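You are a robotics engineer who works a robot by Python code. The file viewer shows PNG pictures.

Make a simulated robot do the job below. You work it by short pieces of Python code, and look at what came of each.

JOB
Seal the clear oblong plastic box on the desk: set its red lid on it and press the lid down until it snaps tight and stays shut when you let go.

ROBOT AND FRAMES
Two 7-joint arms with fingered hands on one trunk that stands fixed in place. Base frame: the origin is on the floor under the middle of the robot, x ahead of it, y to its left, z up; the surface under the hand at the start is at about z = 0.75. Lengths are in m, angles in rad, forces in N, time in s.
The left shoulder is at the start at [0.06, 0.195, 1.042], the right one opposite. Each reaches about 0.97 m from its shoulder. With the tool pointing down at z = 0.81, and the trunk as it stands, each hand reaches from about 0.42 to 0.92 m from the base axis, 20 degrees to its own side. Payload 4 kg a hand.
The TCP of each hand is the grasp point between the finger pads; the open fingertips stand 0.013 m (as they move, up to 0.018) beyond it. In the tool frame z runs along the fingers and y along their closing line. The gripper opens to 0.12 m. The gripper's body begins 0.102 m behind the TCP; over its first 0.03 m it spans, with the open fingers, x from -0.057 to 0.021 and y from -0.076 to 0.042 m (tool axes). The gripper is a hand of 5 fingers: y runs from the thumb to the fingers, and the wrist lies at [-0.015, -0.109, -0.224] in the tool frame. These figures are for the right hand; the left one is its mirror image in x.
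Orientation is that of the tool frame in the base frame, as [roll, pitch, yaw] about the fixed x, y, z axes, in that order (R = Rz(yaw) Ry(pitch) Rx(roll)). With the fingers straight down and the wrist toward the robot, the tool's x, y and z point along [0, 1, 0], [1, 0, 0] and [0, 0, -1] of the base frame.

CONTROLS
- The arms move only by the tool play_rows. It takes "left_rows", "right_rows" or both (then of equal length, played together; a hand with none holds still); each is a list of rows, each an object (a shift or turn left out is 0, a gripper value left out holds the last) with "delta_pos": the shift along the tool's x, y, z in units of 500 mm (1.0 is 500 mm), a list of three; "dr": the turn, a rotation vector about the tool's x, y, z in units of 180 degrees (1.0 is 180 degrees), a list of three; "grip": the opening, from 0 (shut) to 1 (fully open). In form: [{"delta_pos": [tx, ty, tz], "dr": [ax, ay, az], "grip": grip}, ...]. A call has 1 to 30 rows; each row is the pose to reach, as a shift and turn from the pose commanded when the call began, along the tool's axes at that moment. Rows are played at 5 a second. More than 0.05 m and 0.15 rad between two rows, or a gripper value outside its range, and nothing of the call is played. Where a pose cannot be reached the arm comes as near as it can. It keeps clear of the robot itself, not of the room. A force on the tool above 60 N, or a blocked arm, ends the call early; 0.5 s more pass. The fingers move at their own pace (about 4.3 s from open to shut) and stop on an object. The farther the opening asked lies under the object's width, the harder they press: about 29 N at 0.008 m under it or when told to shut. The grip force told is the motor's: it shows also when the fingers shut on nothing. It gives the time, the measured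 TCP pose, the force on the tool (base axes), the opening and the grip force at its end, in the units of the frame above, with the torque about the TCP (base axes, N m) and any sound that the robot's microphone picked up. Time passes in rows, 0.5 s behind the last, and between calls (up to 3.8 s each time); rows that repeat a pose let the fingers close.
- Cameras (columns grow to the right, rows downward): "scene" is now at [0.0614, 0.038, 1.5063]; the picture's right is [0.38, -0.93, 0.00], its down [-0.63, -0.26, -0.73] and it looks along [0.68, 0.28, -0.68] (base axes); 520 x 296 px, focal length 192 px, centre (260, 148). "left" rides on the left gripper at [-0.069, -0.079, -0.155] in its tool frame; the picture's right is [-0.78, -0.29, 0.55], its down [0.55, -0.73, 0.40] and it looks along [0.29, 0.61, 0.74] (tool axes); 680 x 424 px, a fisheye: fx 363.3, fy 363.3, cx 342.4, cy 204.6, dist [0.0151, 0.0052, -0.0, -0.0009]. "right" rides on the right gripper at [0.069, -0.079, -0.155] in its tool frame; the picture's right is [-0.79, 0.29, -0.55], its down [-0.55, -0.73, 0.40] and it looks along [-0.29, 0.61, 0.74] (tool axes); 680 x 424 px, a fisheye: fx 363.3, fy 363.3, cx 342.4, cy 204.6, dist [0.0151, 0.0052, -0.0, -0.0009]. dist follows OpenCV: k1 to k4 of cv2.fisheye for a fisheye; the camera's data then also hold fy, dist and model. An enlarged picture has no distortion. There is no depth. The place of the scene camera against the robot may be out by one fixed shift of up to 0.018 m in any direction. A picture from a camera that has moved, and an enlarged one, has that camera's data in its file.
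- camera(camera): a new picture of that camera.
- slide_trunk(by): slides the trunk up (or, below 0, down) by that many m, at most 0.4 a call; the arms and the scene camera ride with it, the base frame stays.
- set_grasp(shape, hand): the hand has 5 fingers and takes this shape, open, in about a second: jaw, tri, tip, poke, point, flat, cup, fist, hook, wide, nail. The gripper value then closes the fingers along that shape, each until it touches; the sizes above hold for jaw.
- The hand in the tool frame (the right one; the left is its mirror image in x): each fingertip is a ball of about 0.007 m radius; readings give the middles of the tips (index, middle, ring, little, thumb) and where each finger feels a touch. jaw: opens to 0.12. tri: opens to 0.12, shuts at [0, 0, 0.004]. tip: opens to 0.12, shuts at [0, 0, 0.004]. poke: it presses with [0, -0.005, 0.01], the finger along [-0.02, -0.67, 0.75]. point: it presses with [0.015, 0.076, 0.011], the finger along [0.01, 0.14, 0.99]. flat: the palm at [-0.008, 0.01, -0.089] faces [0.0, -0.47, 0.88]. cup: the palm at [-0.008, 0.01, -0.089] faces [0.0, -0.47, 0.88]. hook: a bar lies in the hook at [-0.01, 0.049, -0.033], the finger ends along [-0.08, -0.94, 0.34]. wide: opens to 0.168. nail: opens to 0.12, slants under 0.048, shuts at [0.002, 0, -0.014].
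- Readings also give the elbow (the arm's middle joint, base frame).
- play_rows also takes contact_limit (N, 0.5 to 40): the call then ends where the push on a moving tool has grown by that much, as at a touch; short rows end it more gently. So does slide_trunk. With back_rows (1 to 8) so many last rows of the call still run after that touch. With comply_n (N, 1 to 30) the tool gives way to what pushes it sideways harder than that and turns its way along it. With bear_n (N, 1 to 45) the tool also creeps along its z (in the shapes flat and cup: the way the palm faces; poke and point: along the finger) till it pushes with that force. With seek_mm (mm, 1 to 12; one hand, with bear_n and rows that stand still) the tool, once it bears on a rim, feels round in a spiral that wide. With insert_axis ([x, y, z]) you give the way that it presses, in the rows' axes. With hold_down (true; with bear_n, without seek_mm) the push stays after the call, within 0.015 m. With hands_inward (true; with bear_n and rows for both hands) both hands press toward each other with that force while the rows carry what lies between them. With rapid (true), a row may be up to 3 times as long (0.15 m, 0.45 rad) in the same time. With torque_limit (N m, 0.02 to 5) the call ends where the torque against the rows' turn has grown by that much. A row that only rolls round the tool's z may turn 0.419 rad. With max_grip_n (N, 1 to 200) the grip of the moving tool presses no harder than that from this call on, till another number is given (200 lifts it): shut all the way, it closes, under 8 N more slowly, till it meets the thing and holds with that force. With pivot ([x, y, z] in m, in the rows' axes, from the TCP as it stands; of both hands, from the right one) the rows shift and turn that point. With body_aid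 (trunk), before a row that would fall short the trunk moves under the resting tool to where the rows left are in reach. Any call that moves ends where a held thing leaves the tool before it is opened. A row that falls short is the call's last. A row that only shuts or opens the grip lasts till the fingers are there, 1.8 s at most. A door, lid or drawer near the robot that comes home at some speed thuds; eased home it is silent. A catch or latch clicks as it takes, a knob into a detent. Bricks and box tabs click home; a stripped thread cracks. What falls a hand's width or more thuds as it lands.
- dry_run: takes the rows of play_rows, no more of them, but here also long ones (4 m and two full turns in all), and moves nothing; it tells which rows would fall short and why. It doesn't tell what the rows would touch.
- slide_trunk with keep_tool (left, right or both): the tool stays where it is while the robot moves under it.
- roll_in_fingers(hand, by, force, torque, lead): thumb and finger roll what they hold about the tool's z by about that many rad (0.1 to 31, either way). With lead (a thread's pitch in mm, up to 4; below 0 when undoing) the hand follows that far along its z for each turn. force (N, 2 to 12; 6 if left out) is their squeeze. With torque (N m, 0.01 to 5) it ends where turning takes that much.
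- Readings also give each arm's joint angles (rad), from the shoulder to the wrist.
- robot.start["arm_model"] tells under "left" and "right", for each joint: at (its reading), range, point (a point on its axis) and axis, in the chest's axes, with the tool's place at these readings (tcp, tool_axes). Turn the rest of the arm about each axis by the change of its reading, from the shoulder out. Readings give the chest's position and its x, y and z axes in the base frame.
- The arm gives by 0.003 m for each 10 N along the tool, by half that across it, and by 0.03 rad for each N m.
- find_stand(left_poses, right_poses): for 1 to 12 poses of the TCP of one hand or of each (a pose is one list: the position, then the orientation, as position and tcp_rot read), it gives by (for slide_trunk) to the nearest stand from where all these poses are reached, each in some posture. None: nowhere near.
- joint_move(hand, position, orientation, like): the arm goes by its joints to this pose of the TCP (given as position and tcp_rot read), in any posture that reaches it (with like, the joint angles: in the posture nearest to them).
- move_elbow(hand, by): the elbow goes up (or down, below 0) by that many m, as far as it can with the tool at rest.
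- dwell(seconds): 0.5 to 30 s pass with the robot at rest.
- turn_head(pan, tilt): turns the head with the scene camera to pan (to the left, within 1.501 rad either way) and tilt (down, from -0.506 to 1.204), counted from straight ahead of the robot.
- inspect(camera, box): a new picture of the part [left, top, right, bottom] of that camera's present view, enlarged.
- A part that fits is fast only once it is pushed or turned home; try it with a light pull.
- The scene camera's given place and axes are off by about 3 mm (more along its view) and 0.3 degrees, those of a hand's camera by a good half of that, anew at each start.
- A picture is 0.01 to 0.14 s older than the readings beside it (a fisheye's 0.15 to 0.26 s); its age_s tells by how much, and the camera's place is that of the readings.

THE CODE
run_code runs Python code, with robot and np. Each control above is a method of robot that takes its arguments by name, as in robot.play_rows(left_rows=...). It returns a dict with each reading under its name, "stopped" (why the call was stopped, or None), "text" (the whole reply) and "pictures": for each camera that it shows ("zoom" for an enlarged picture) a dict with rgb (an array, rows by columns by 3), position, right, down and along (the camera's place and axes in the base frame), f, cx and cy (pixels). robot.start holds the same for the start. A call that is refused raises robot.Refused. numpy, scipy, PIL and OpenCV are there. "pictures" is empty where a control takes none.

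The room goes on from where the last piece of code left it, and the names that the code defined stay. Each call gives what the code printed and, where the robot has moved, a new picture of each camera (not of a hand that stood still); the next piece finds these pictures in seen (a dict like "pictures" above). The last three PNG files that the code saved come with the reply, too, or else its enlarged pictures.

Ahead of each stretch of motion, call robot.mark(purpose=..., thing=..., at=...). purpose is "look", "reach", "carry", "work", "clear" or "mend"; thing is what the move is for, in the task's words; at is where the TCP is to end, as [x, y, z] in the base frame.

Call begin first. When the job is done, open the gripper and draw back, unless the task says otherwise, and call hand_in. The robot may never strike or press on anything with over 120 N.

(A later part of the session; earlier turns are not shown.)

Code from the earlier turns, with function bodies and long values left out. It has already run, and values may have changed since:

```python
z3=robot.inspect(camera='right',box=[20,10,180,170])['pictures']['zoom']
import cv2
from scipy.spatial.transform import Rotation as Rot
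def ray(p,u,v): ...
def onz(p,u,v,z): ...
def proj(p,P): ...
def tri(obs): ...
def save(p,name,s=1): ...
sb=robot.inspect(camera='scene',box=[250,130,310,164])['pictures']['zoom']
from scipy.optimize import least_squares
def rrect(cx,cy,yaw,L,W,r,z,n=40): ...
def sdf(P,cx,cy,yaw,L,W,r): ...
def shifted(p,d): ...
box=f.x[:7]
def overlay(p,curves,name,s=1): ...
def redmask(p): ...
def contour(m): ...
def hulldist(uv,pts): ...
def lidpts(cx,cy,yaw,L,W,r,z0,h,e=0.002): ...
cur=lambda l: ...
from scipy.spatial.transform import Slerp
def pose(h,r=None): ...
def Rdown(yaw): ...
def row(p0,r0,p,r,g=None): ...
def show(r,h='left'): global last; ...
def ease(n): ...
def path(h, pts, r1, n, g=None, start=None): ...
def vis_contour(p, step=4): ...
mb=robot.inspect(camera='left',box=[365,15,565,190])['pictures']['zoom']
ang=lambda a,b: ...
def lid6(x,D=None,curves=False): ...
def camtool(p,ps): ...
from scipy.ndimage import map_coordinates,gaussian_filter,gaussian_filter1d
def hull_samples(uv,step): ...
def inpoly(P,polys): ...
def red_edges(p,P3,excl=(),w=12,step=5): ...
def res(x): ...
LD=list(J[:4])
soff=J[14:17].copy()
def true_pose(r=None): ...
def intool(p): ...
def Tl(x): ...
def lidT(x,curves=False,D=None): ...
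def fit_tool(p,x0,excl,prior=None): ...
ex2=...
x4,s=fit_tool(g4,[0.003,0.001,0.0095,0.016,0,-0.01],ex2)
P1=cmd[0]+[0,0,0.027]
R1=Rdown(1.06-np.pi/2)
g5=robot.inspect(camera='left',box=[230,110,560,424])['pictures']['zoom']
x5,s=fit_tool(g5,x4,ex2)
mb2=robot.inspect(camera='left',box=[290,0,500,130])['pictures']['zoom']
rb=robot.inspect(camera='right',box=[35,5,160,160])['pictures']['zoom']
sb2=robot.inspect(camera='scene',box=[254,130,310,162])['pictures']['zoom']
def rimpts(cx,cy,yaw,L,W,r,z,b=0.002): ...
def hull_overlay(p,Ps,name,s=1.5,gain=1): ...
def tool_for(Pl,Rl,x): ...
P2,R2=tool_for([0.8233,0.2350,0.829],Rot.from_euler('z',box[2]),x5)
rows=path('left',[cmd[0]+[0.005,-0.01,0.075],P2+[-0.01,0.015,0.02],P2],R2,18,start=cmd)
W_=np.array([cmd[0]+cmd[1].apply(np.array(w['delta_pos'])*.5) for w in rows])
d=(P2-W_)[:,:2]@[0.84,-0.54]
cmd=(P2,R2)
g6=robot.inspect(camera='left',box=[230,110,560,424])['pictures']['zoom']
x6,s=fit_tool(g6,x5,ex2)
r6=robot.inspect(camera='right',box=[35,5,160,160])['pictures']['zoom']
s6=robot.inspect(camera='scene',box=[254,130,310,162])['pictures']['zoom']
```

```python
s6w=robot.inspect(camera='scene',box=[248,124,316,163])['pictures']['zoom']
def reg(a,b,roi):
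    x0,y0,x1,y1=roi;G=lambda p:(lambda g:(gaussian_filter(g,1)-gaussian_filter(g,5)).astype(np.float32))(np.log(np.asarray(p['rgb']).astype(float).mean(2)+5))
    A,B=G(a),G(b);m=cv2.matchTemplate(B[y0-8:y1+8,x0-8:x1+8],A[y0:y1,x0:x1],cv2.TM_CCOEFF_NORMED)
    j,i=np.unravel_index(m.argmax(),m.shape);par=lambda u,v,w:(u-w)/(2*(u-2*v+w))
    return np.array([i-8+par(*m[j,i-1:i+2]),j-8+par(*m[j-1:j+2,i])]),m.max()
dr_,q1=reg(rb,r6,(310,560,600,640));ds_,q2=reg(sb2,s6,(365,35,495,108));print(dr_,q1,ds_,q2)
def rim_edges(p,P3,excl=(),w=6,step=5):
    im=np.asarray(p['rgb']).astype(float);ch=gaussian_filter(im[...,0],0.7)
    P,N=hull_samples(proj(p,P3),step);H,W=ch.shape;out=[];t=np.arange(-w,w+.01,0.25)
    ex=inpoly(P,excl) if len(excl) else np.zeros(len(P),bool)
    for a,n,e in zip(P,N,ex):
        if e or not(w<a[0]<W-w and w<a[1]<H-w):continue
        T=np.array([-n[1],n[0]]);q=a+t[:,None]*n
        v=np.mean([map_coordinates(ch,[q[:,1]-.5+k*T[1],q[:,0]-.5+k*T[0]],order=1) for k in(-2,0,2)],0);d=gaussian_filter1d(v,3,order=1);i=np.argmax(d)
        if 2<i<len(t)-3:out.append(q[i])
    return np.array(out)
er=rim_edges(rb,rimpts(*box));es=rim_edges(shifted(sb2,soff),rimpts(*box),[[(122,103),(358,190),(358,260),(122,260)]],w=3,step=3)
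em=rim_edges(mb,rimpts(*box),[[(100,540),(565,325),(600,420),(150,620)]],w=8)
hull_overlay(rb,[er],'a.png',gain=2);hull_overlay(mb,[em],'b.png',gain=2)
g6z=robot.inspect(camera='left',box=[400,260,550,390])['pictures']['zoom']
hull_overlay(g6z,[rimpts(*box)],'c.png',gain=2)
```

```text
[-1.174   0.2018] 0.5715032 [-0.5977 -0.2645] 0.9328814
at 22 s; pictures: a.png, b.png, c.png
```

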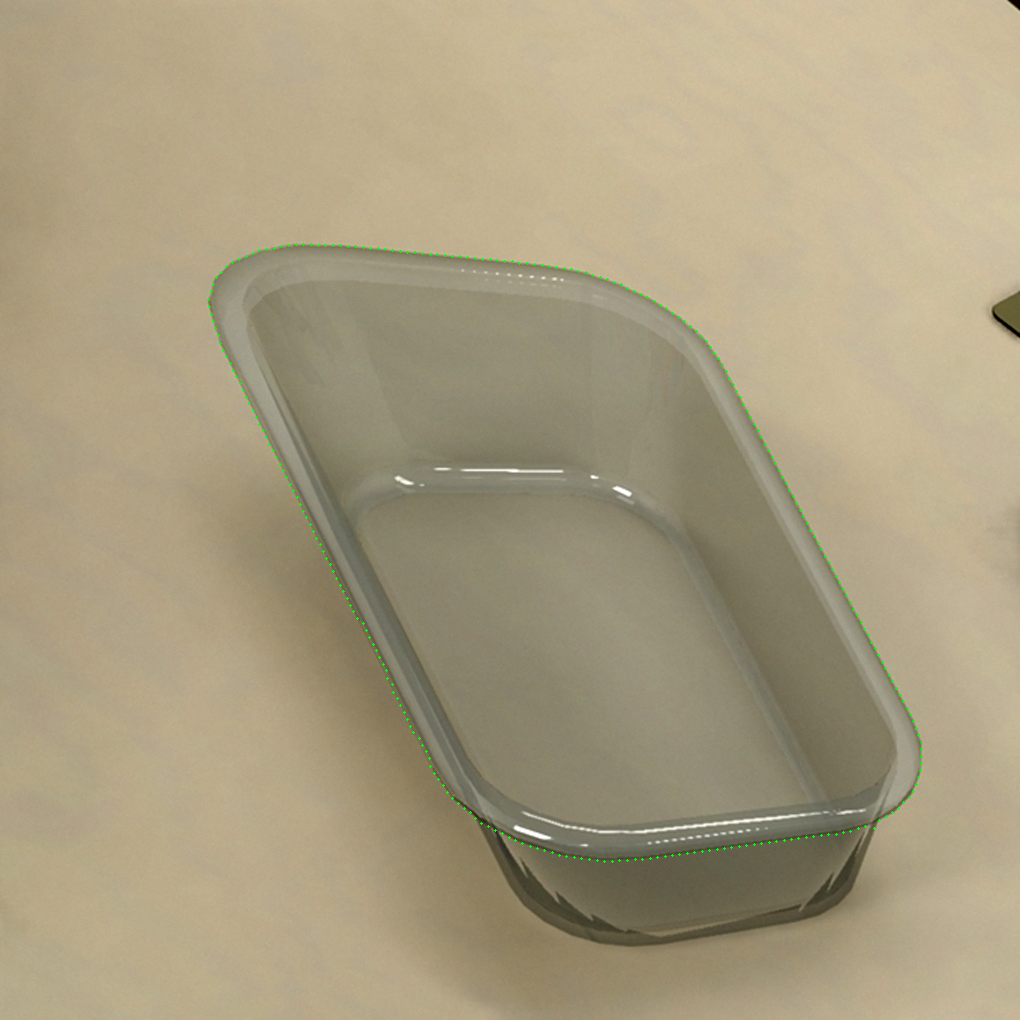

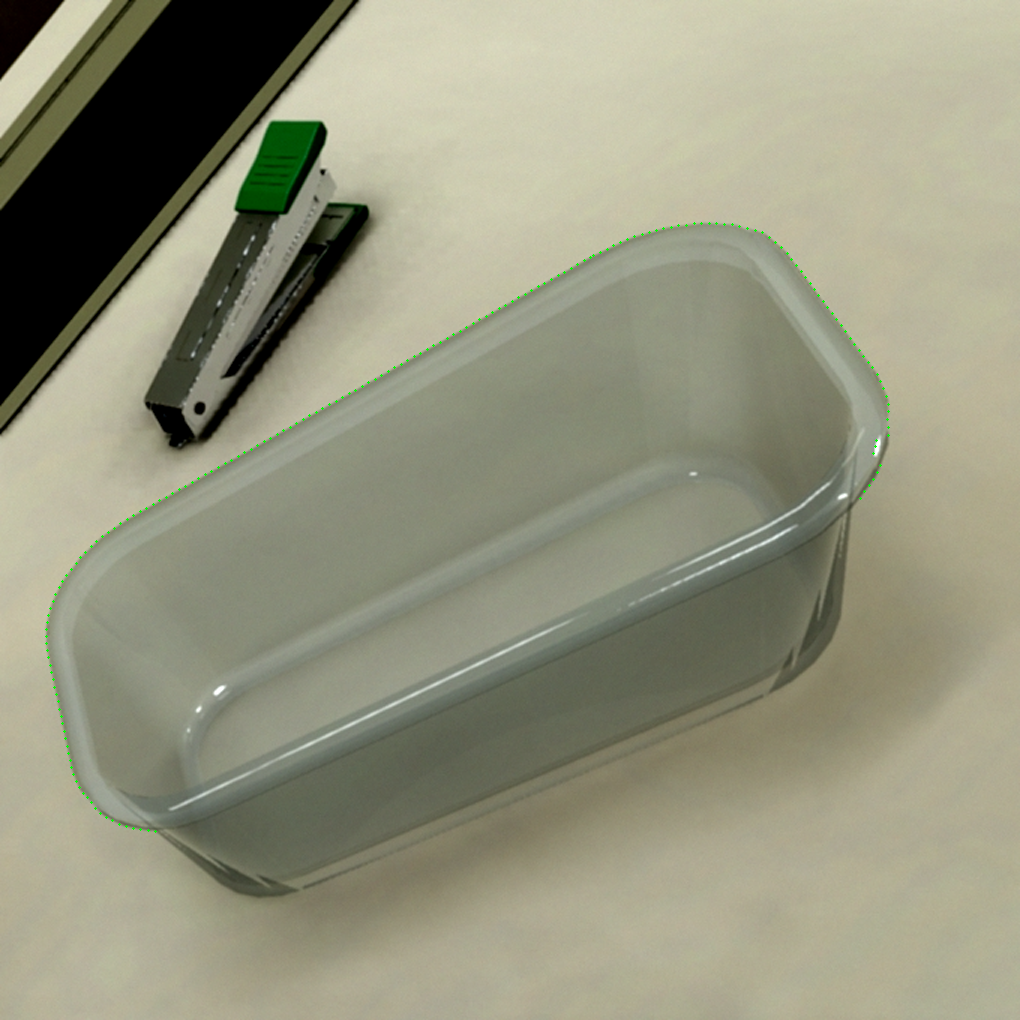

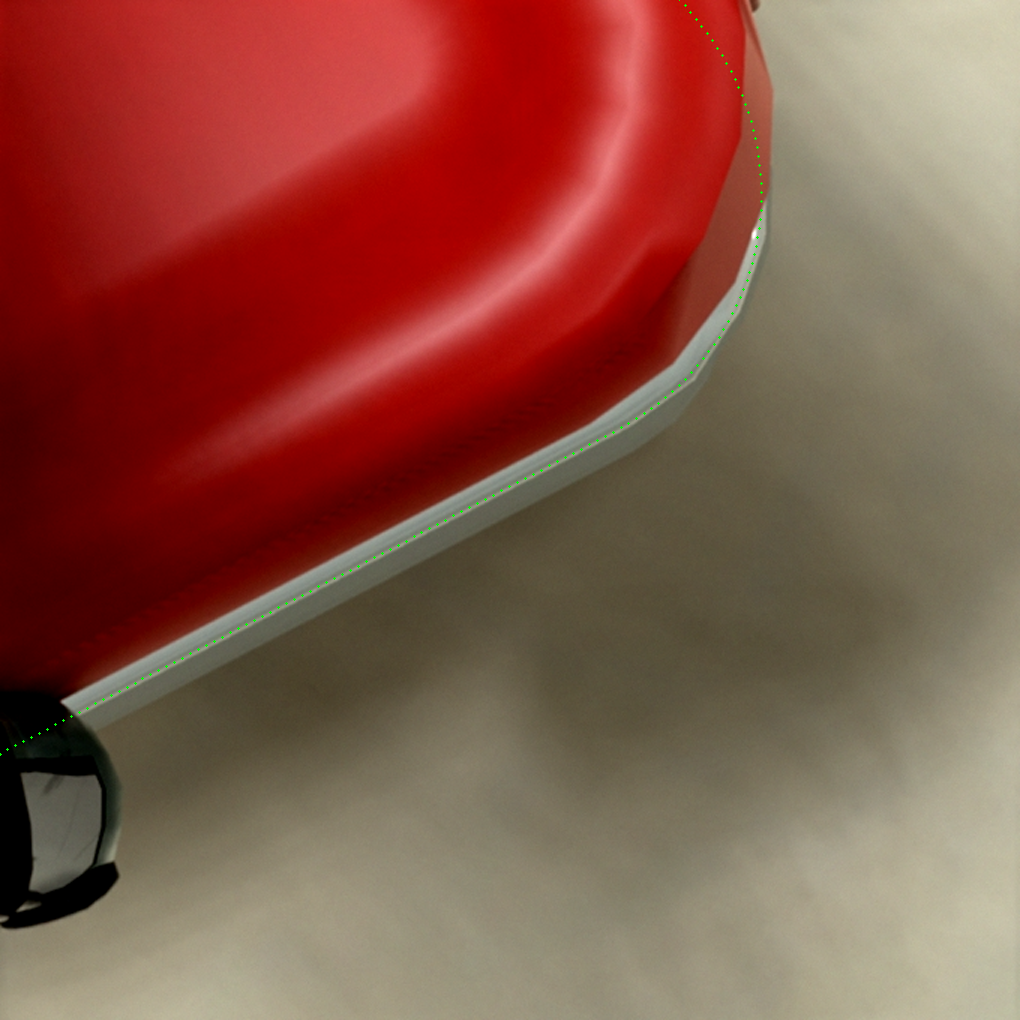

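```python
L0=np.array([0.8233,0.2350,0.829,0,0,box[2]])
eg=np.array([(770,205),(769,245),(742,316),(697,383),(632,428),(450,522),(300,601),(150,679),(90,711)],float)/1.5
lr=red_edges(r6,lid6(L0),[[(0,0),(305,0),(305,100),(210,330),(0,330)],[(395,480),(592,470),(592,560),(395,570)]],w=10)
ls=red_edges(shifted(s6,soff),lid6(L0),[[(140,70),(195,70),(195,150),(140,150)],[(298,178),(380,140),(385,180),(300,215)]],w=6,step=3)
lg=red_edges(g6,lid6(L0),ex2,w=10)
es2=es+ds_;er2=er+dr_
def res(x):
    b=x[:7];l=x[7:13];D=list(x[13:17]);oR,oS,oM=x[17:20],x[20:23],x[23:26];R_=rimpts(*b);P=lid6(l,D)
    cR,cS=shifted(r6,oR),shifted(s6,soff+oS)
    return np.r_[hulldist(proj(cR,R_),er2)*.3,hulldist(proj(cS,R_),es2)*.5,hulldist(proj(shifted(mb,oM),R_),em)*.3,hulldist(proj(g6z,R_),eg)*.5,
      hulldist(proj(cR,P),lr)*.3,hulldist(proj(cS,P),ls)*.5,hulldist(proj(g6,P),lg)*.3,oR*400,oS*200,oM*500,(x[13:17]-LD)*1000]
f=least_squares(res,[*box,*L0,*LD,*[0]*9],loss='soft_l1',f_scale=0.3,x_scale=0.01);x=f.x
print('box',x[:7],'\nlid',x[7:13],'\ndims',x[13:17],'\noffs',x[17:],np.std(f.fun))
print('lid in box frame',Rot.from_euler('z',-x[2]).apply(x[7:10]-[x[0],x[1],x[6]]),'yaw',x[12]-x[2]);JX=x
hull_overlay(shifted(r6,x[17:20]),[lid6(x[7:13],list(x[13:17])),rimpts(*x[:7])],'a.png');hull_overlay(shifted(s6,soff+x[20:23]),[lid6(x[7:13],list(x[13:17])),rimpts(*x[:7])],'b.png',2)
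```

```text
box [0.8221 0.2336 0.9995 0.164  0.091  0.0272 0.8063] 
lid [ 0.8232  0.2345  0.8285 -0.0143 -0.0001  0.9967] 
dims [0.1691 0.0973 0.0301 0.0165] 
offs [-0.0004 -0.0014 -0.0002  0.0002 -0.0006 -0.0022 -0.0016 -0.0006 -0.    ] 0.32409870595647583
lid in box frame [ 0.0013 -0.0004  0.0222] yaw -0.002836218209706809
at 22 s; pictures: a.png, b.png
```

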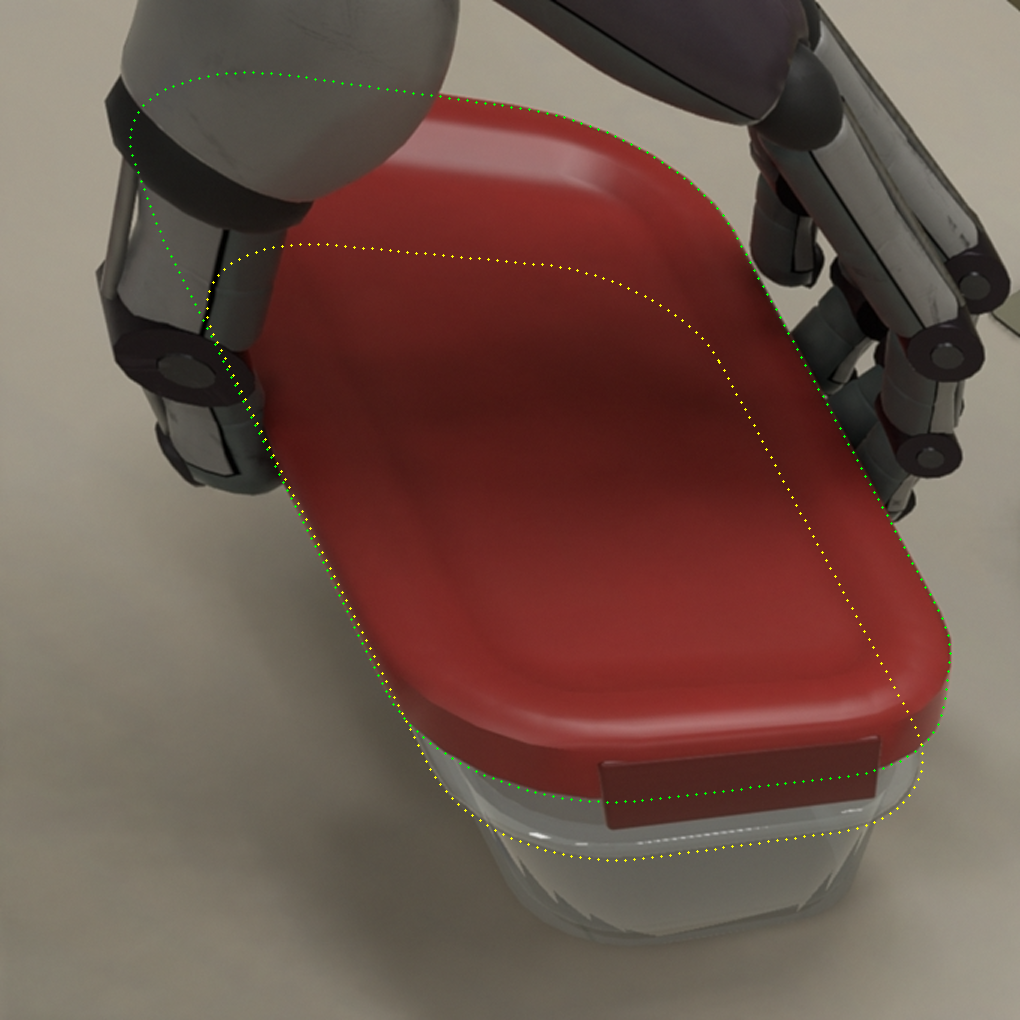

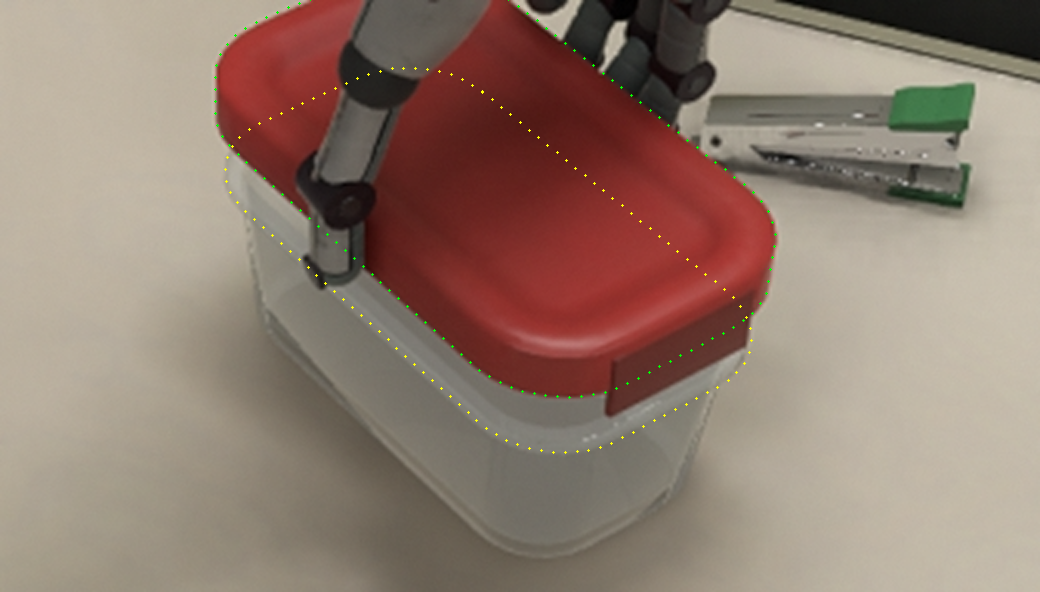

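```python
box=JX[:7].copy();RB=Rot.from_euler('z',box[2])
corr=RB.apply([-0.0013,0.0004,0]);R3=RB*Rot.from_rotvec([0.008,0,0.0028])*RB.inv()*cmd[1]
dz=[0.002,0.006,0.010,0.014,0.017,0.020,0.022,0.024,0.026,0.028,0.030,0.032,0.034,0.036,0.038]
sl3=Slerp([0,1],Rot.concatenate([cmd[1],R3]))
rows=[row(*cmd,cmd[0]+corr*min(1,d/0.006)-[0,0,d],sl3(min(1,d/0.006))) for d in dz]
P3=cmd[0]+corr-[0,0,0.035]
robot.mark(purpose='carry',thing='red lid',at=P3.tolist())
show(robot.play_rows(left_rows=rows,contact_limit=3))
def look():
    g=robot.inspect(camera='left',box=[230,110,560,424])['pictures']['zoom']
    r=robot.inspect(camera='right',box=[35,5,160,160])['pictures']['zoom']
    s=robot.inspect(camera='scene',box=[254,130,310,162])['pictures']['zoom']
    save(g,'a.png',1);save(r,'b.png',1.5);save(s,'c.png',2);return g,r,s
g7,r7,s7=look();print(fit_tool(g7,x6,ex2))
```

```text
stopped: stopped in row 7 (left hand): the force on the tool changed by as much as was asked; the commanded pose now lies on the row's line, as far along as the tool got
time_s: 23.9
left_position: [0.8222, 0.2325, 0.8192]
left_tcp_rot: [3.129, -0.004, 0.972]
left_contact_force: [0.9, 1.1, -0.1]
left_moment: [-0.02, 0.01, 0.02]
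left_finger_gap: 0.0923
left_gripper_force: 12.1
left_shape: jaw
left_fingertips: [[-0.0059, 0.0532, 0.006], [0.0108, 0.053, 0.0034], [0.0266, 0.0526, -0.0006], [0.0422, 0.052, -0.0147], [-0.0001, -0.0545, 0.004]]
left_touch: [[-0.0061, 0.0483, 0.0054], [0.0112, 0.0474, 0.0041], [0.027, 0.0478, -0.0004], -, [-0.0004, -0.0497, -0.0002]]
left_joint angles: [0.143, 1.103, 0.216, 0.817, -0.147, 0.703, -0.71]
left_elbow: [0.3871, 0.2749, 1.145]
left joints allow a turn about the tool's z of: [0.175, -1.745]
trunk travel left (down, up): [-0.464, 0.126]
chest position: [0.0024, 0.0013, 1.0411]
stopped in row 7 (left hand): the force on the tool changed by as much as was asked; the commanded pose now lies on the row's line, as far along as the tool got
(array([ 0.0021, -0.0005,  0.0079,  0.0134,  0.0422, -0.0236]), np.float64(0.28776534590303793))
at 24 s; pictures: scene, left, a.png, b.png, c.png
```

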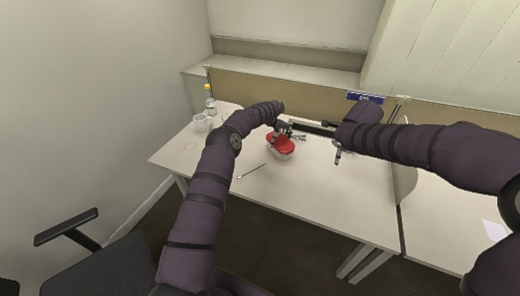

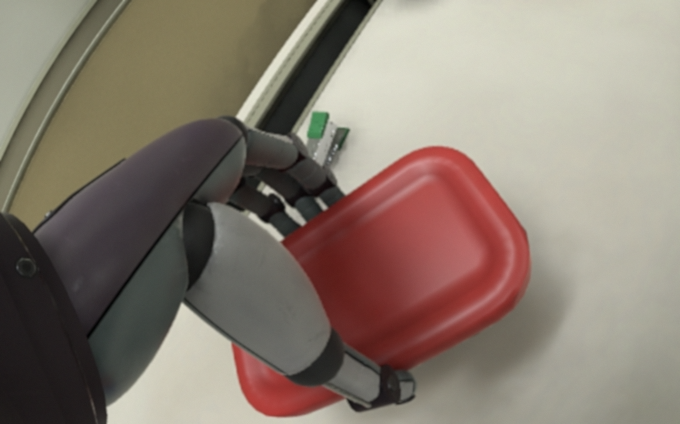

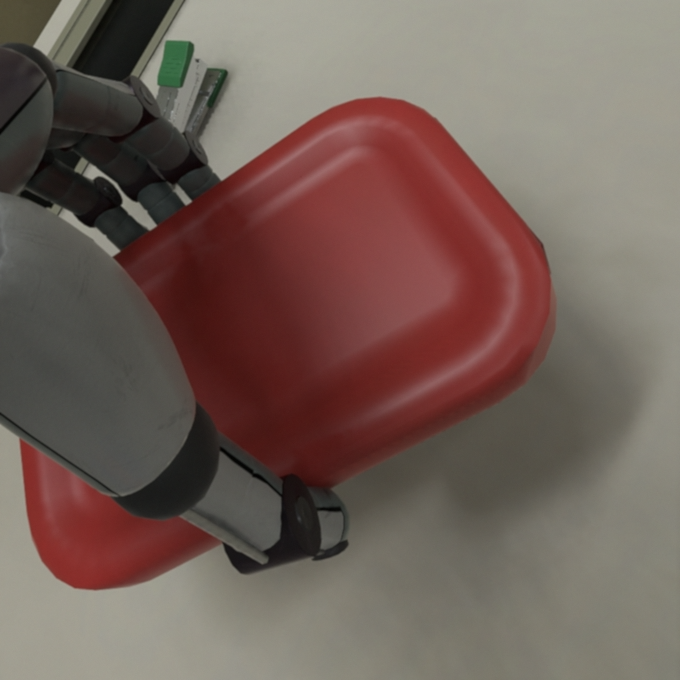

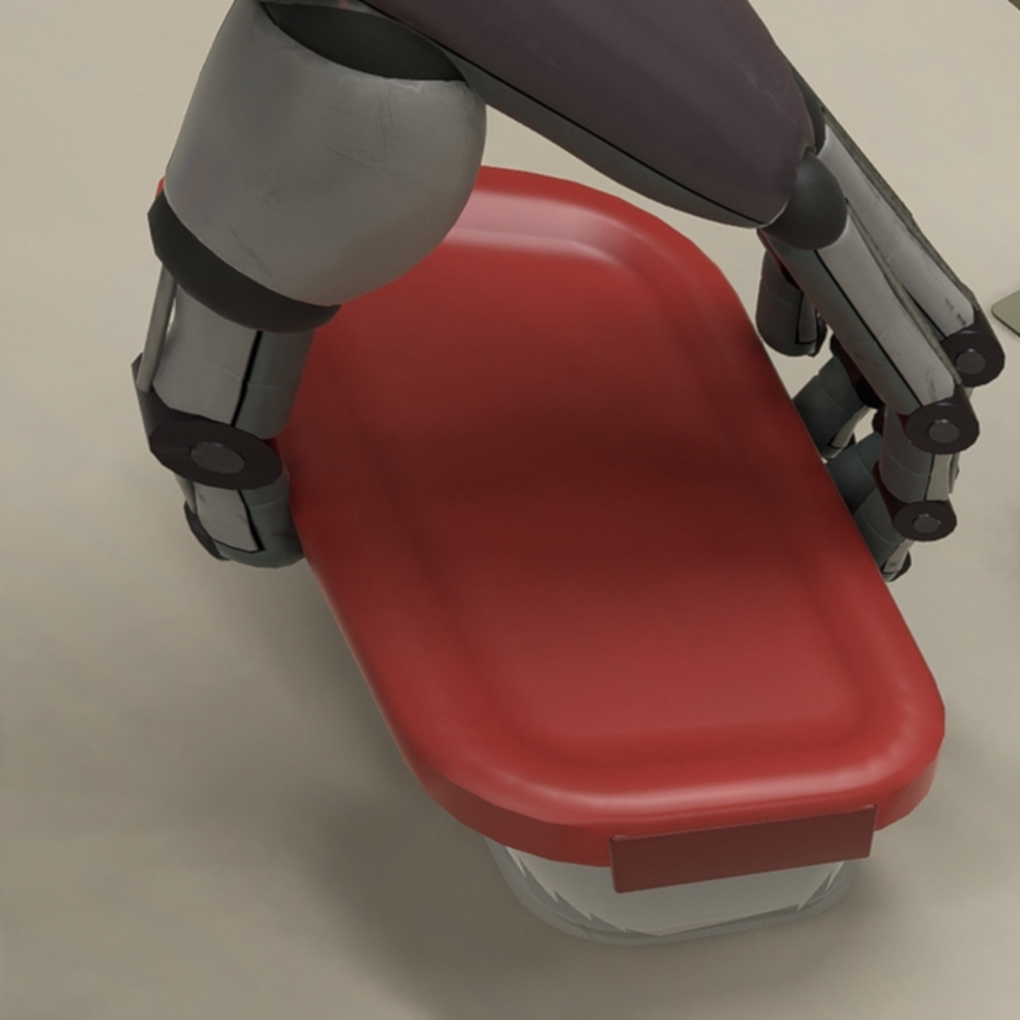

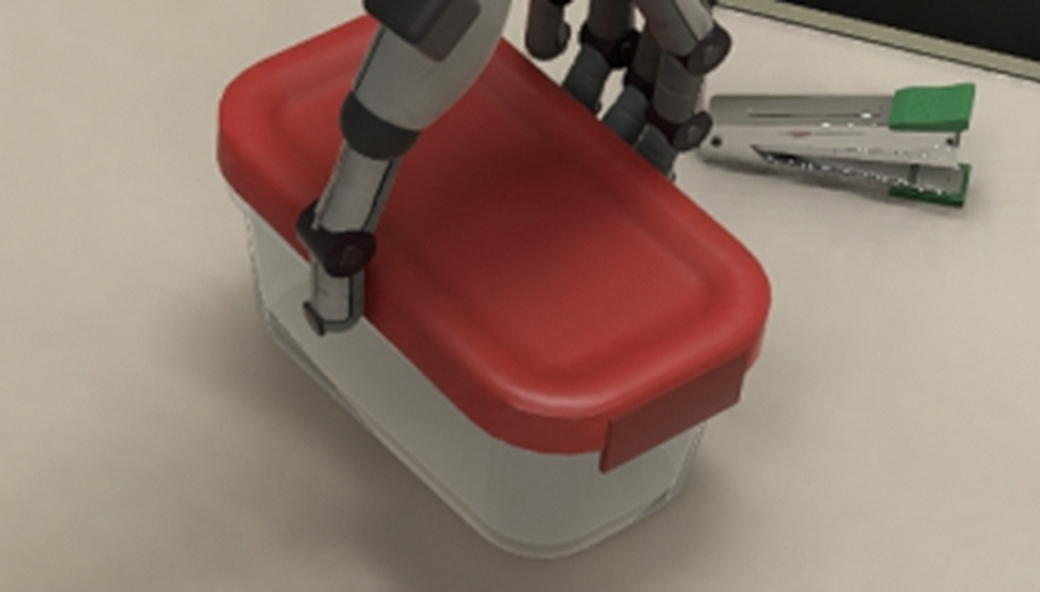

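```python
LD=list(JX[13:17]);oR=JX[17:20];oS=soff+JX[20:23]
def fixcam(p,ref,o):
    q=dict(p)
    for k in('position','right','down','along'):q[k]=ref[k]
    return shifted(q,o)
def tabpoly(cam,l,m=6):
    Rr=Rot.from_euler('xyz',l[3:6]);P=Rr.apply([[-0.086,a*0.029,z] for a,z in((-1,0.012),(1,0.012),(1,-0.012),(-1,-0.012))])+l[:3]
    return [tuple(a) for a in proj(cam,P)]
def fit_world(l0,r,s,g=None,exr=(),exs=(),exg=()):
    cR,cS=fixcam(r,r6,oR),fixcam(s,s6,oS);l=np.array(l0,float)
    for w in(14,7):
        a=red_edges(cR,lid6(l),list(exr)+[tabpoly(cR,l)],w=w);b=red_edges(cS,lid6(l),list(exs)+[tabpoly(cS,l)],w=w*.6,step=3)
        c=red_edges(g,lid6(l),exg,w=w) if g else None
        def res(y):
            P=lid6(y[:6]);o=[hulldist(proj(cR,P),a)*.3,hulldist(proj(cS,P),b)*.5,y[6:]*600]
            if g:o.append(hulldist(proj(shifted(g,y[6:]),P),c)*.3)
            return np.concatenate(o)
        f=least_squares(res,[*l,0,0,0],loss='soft_l1',f_scale=0.3,x_scale=0.01);l=f.x[:6]
    print('lid',l,'fit',np.std(f.fun).round(2),f.x[6:],'\n in box frame',RB.inv().apply(l[:3]-[box[0],box[1],box[6]]),'yaw',round(l[5]-box[2],4))
    return l,cR,cS
print(reg(r6,r7,(340,600,560,640)),reg(s6,s7,(365,35,495,108)),reg(s6,s7,(200,240,340,285)))
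l7,cR,cS=fit_world([0.8225,0.2335,0.811,0,-0.04,1.0],r7,s7,g7,[[(0,0),(330,0),(330,150),(220,380),(0,380)]],[[(140,90),(195,90),(195,175),(140,175)],[(180,0),(255,0),(255,30),(180,30)]],ex2)
def inbox(P):return RB.inv().apply(np.array(P)-[box[0],box[1],box[6]])
def inlid(P,l):return Rot.from_euler('xyz',l[3:6]).inv().apply(np.array(P)-l[:3])
tr=robot.inspect(camera='right',box=[85,105,155,145])['pictures']['zoom'];save(tr,'a.png',1.5)
tl=robot.inspect(camera='left',box=[490,195,560,265])['pictures']['zoom'];save(tl,'b.png',1)
ts=robot.inspect(camera='scene',box=[262,130,302,160])['pictures']['zoom'];save(ts,'c.png',2.5)
```

```text
(array([ 0.1838, -0.1765]), np.float32(0.9618815)) (array([0.0399, 0.0048]), np.float32(0.96432686)) (array([0.2662, 0.0075]), np.float32(0.96926194))
lid [ 0.8217  0.2332  0.8117 -0.0049 -0.0461  0.9955] fit 0.17 [-0.0003  0.0002 -0.0005] 
 in box frame [-0.0006  0.0001  0.0054] yaw -0.004
at 24 s; pictures: a.png, b.png, c.png
```

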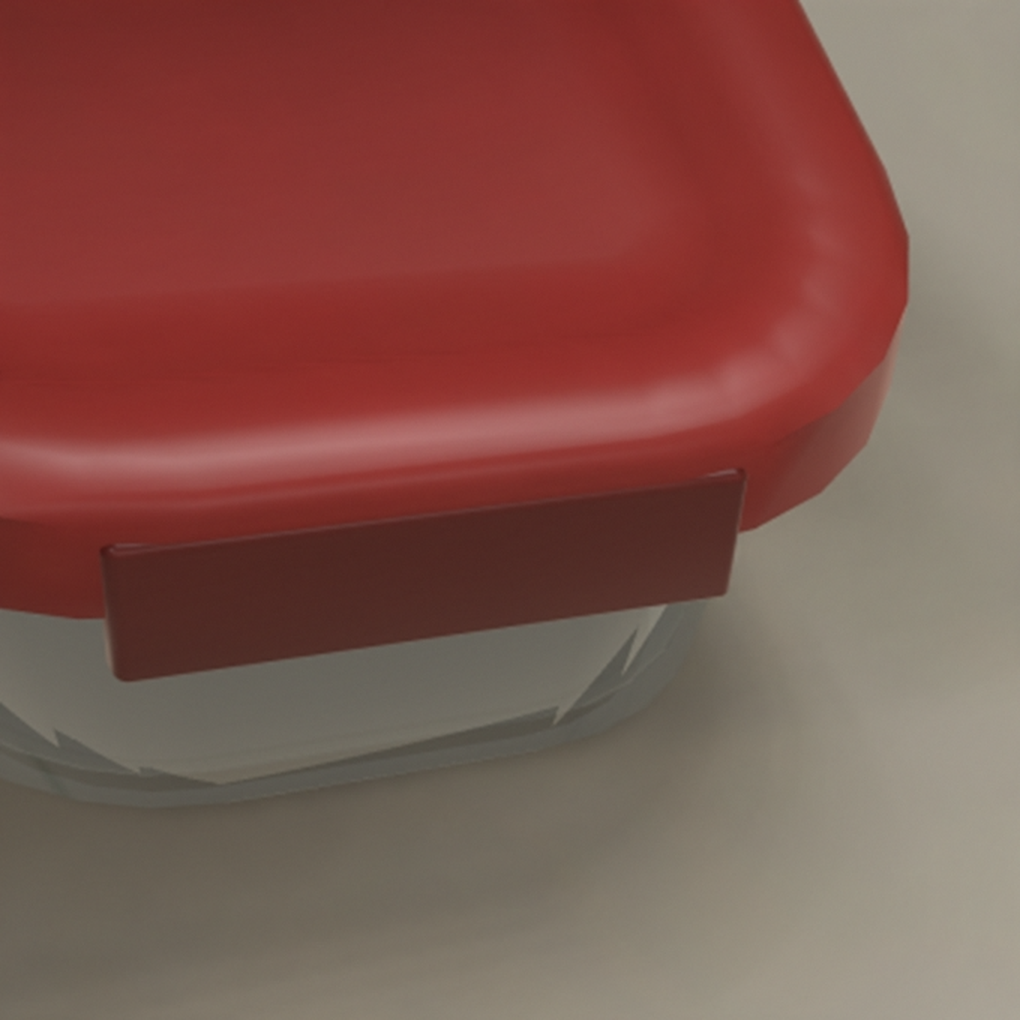

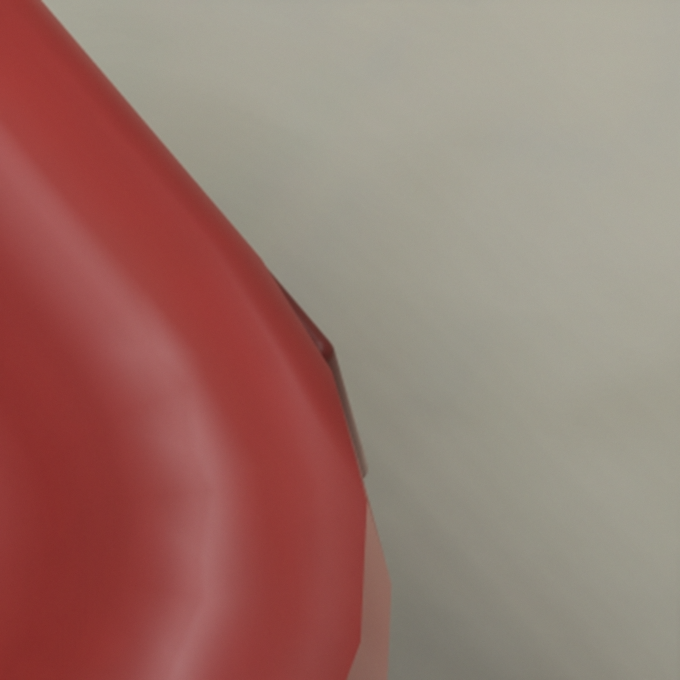

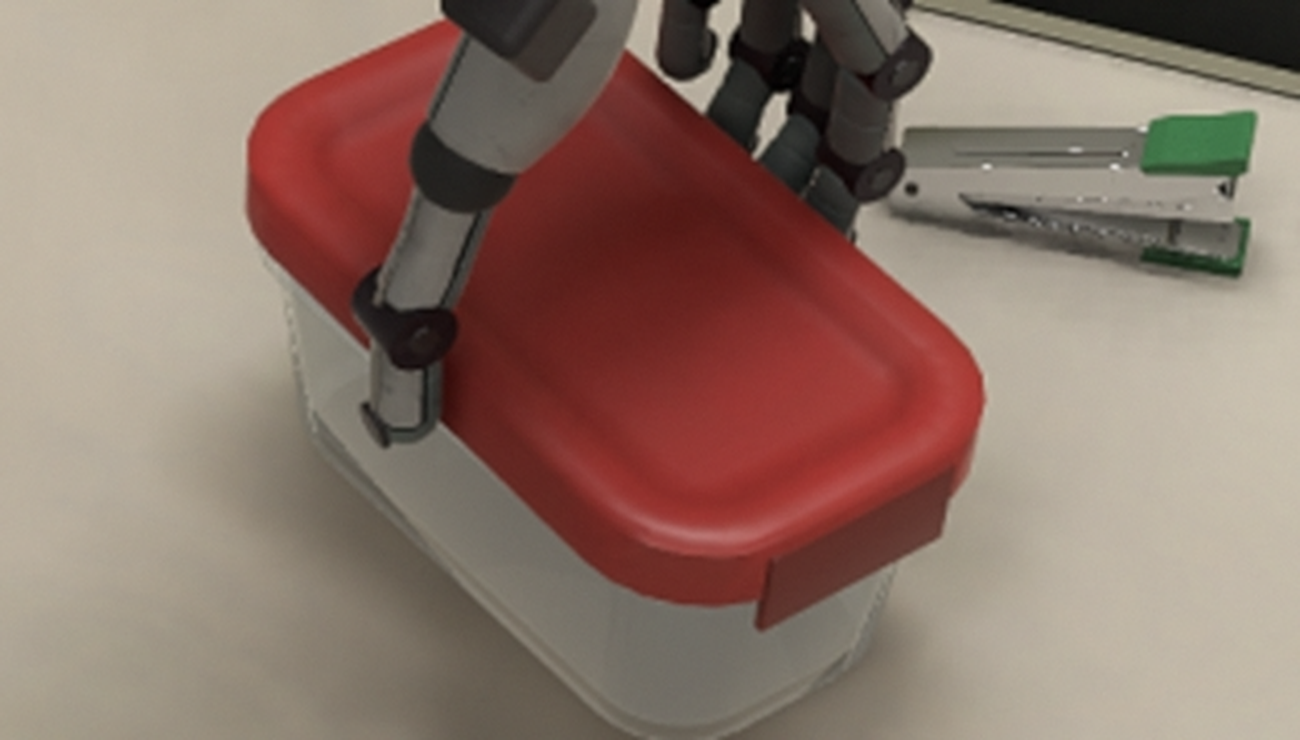

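```python
cRt,cSt=fixcam(tr,r6,oR),fixcam(ts,s6,oS)
for n,a,b in(('TL',(108,553),(771,562)),('BL',(122,680),(762,630)),('TR',(744,474),(954,468)),('BR',(728,594),(942,538))):
    P,e=tri([(cRt,a[0]/1.5,a[1]/1.5),(cSt,b[0]/2.5,b[1]/2.5)]);print(n,inlid(P,l7),inbox(P),np.round(e,4))
for n,a,b in(('TL',(104,552),(332,350)),('BL',(119,679),(366,474))):
    P,e=tri([(cRt,a[0]/1.5,a[1]/1.5),(shifted(tl,np.array([-0.0003,0.0002,-0.0005])),*b)]);print(n,inlid(P,l7),inbox(P),np.round(e,4))
l6=JX[7:13]
for n,a,b in(('TL',(600,764),(808,360)),('BL',(610,828),(825,401))):
    P,e=tri([(shifted(r6,oR),a[0]/1.5,a[1]/1.5),(g6,b[0]/1.5,b[1]/1.5)]);print('free',n,inlid(P,l6),np.round(e,4))
```

```text
TL [-0.0834  0.0242  0.0103] [-0.0843  0.0247  0.0117] [0.0001 0.0001]
BL [-0.0846  0.0245 -0.009 ] [-0.0846  0.025  -0.0076] [0.0001 0.0001]
TR [-0.0837 -0.0251  0.0101] [-0.0847 -0.0246  0.0118] [0.0001 0.0001]
BR [-0.0847 -0.0247 -0.0098] [-0.0849 -0.0243 -0.0082] [0.0001 0.0001]
TL [-0.0847  0.0248  0.0125] [-0.0857  0.0253  0.0139] [0. 0.]
BL [-0.0846  0.0247 -0.009 ] [-0.0846  0.0251 -0.0076] [0. 0.]
free TL [-0.0846  0.0249  0.0134] [0.0001 0.0001]
free BL [-0.0846  0.0248 -0.0079] [0. 0.]
at 24 s; pictures: none, as the robot has not moved
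```

```python
cmd=(np.r_[(cmd[0]+corr)[:2],0.8195],R3)
piv=np.array([box[0],box[1],box[6]])+RB.apply([-0.083,0,0])
def about(a,sh):
    Q=RB*Rot.from_rotvec([0,a,0])*RB.inv();return piv+Q.apply(cmd[0]-piv)+RB.apply(sh),Q*cmd[1]
seq=[(0,[0.0007,0,0.0004]),(0,[0.0012,0,0.0004]),(0.008,[0.0012,0,0]),(0.02,[0.0012,0,0]),(0.033,[0.0012,0,0]),(0.046,[0.0012,0,0])]+[(0.046,[0.0012,0,-d]) for d in np.arange(0.002,0.0181,0.002)]
pp=[about(*s) for s in seq]
robot.mark(purpose='carry',thing='red lid',at=pp[-3][0].tolist())
show(robot.play_rows(left_rows=[row(*cmd,*p) for p in pp],contact_limit=2.5))
g8,r8,s8=look();x8=fit_tool(g8,[0.002,-0.0005,0.008,0.013,0.04,-0.024],ex2);print(x8)
```

```text
stopped: stopped in row 9 (left hand): the force on the tool changed by as much as was asked; the commanded pose now lies on the row's line, as far along as the tool got
time_s: 26.1
left_position: [0.8236, 0.2333, 0.8169]
left_tcp_rot: [3.133, 0.047, 0.971]
left_contact_force: [0.3, 0.0, 1.5]
left_moment: [-0.03, -0.08, 0.02]
left_finger_gap: 0.0923
left_gripper_force: 12.2
left_shape: jaw
left_fingertips: [[-0.0059, 0.0532, 0.006], [0.0108, 0.053, 0.0034], [0.0266, 0.0526, -0.0006], [0.0422, 0.052, -0.0147], [-0.0001, -0.0545, 0.004]]
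left_touch: [[-0.0067, 0.047, 0.0054], [0.011, 0.0475, 0.0045], [0.0267, 0.0481, 0.0002], [0.0414, 0.0473, -0.0121], [0.0003, -0.0491, -0.0012]]
left_joint angles: [0.166, 1.155, 0.264, 0.712, -0.143, 0.792, -0.719]
left_elbow: [0.3935, 0.2777, 1.1274]
left joints allow a turn about the tool's z of: [0.175, -1.745]
trunk travel left (down, up): [-0.464, 0.126]
chest position: [0.0023, 0.0012, 1.0411]
stopped in row 9 (left hand): the force on the tool changed by as much as was asked; the commanded pose now lies on the row's line, as far along as the tool got
(array([ 0.002 , -0.0007,  0.0075,  0.0077,  0.0497, -0.0233]), np.float64(0.23363811469442305))
at 26 s; pictures: scene, left, a.png, b.png, c.png
```

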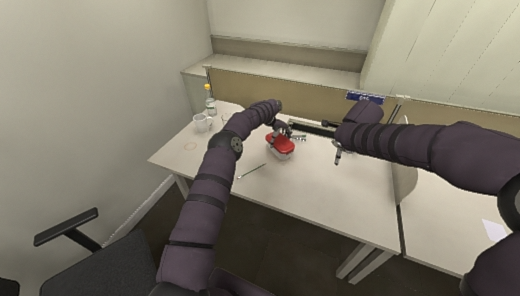

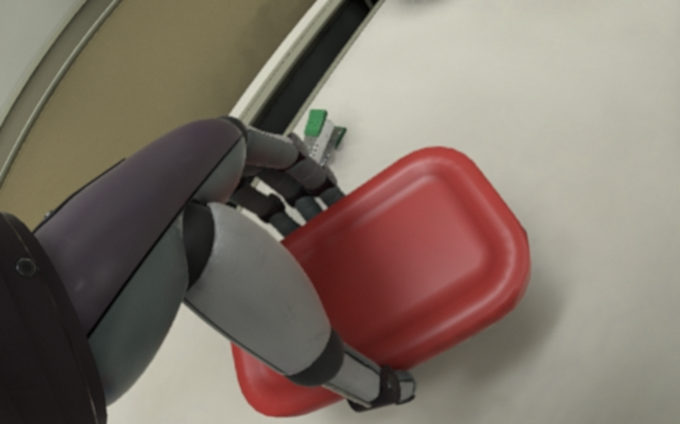

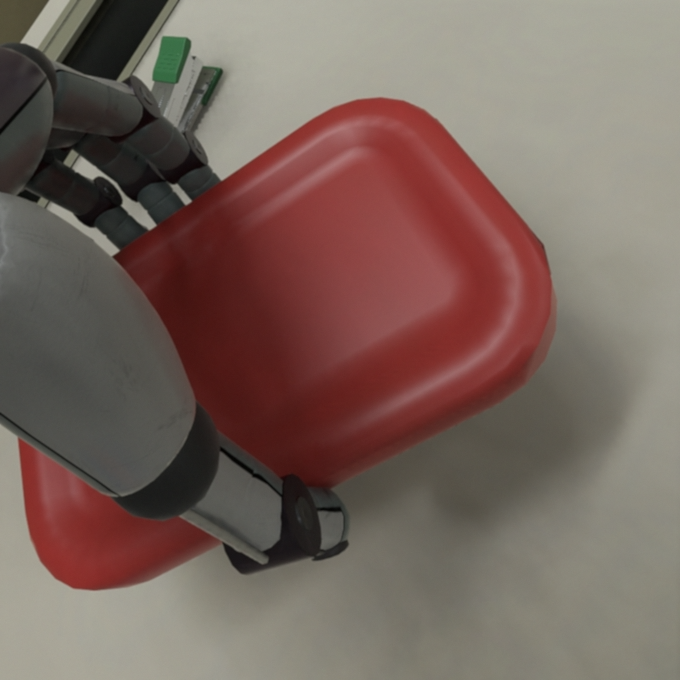

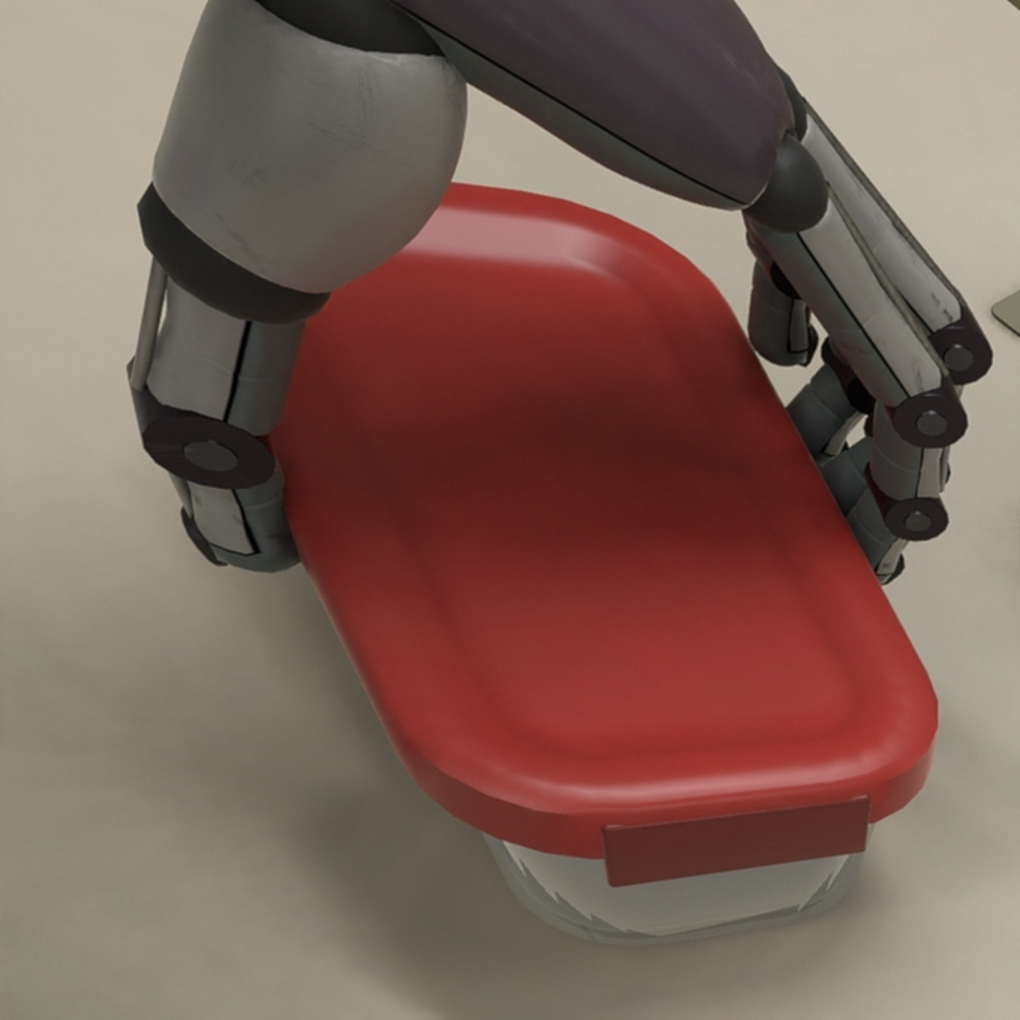

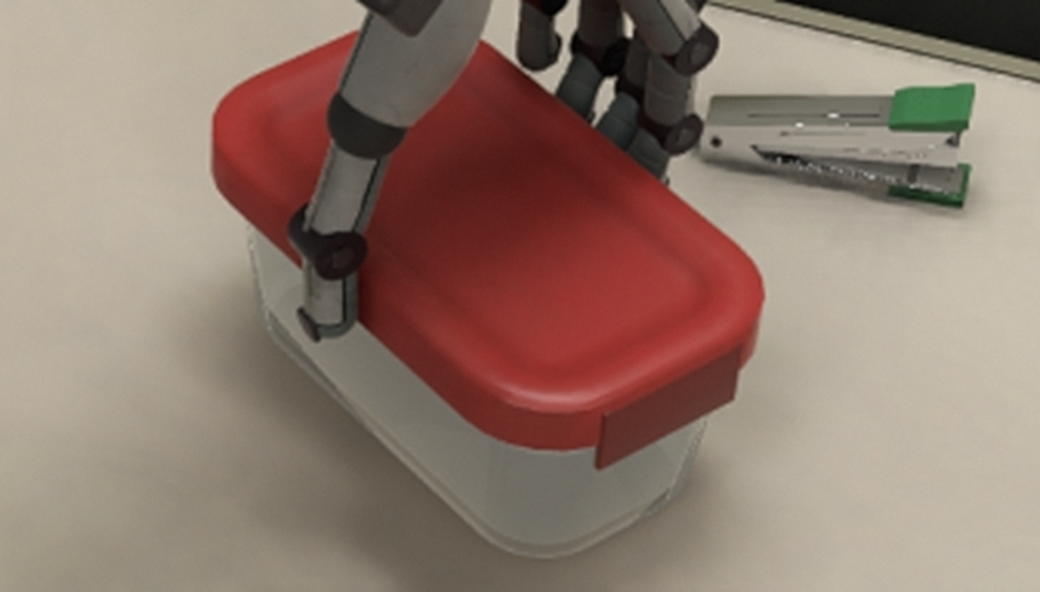

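```python
EXR=[[(0,0),(330,0),(330,150),(220,380),(0,380)]];EXS=[[(135,90),(195,90),(195,180),(135,180)],[(170,0),(250,0),(250,30),(170,30)]]
print(reg(r6,r8,(340,600,560,640)),reg(s6,s8,(365,35,495,108)),reg(s6,s8,(200,240,340,285)))
l8,cR,cS=fit_world([0.8225,0.2335,0.809,0,0,1.0],r8,s8,g8,EXR,EXS,ex2)
hull_overlay(cR,[lid6(l8),rimpts(*box)],'a.png');hull_overlay(cS,[lid6(l8),rimpts(*box)],'b.png',2)
```

```text
(array([0.4933, 0.0557]), np.float32(0.97833925)) (array([0.0893, 0.0636]), np.float32(0.9589903)) (array([0.272 , 0.0355]), np.float32(0.9763378))
lid [ 0.8221  0.2348  0.8085 -0.0047  0.0018  0.9951] fit 0.15 [-0.0005 -0.0014 -0.0007] 
 in box frame [0.001  0.0007 0.0022] yaw -0.0044
at 26 s; pictures: a.png, b.png
```

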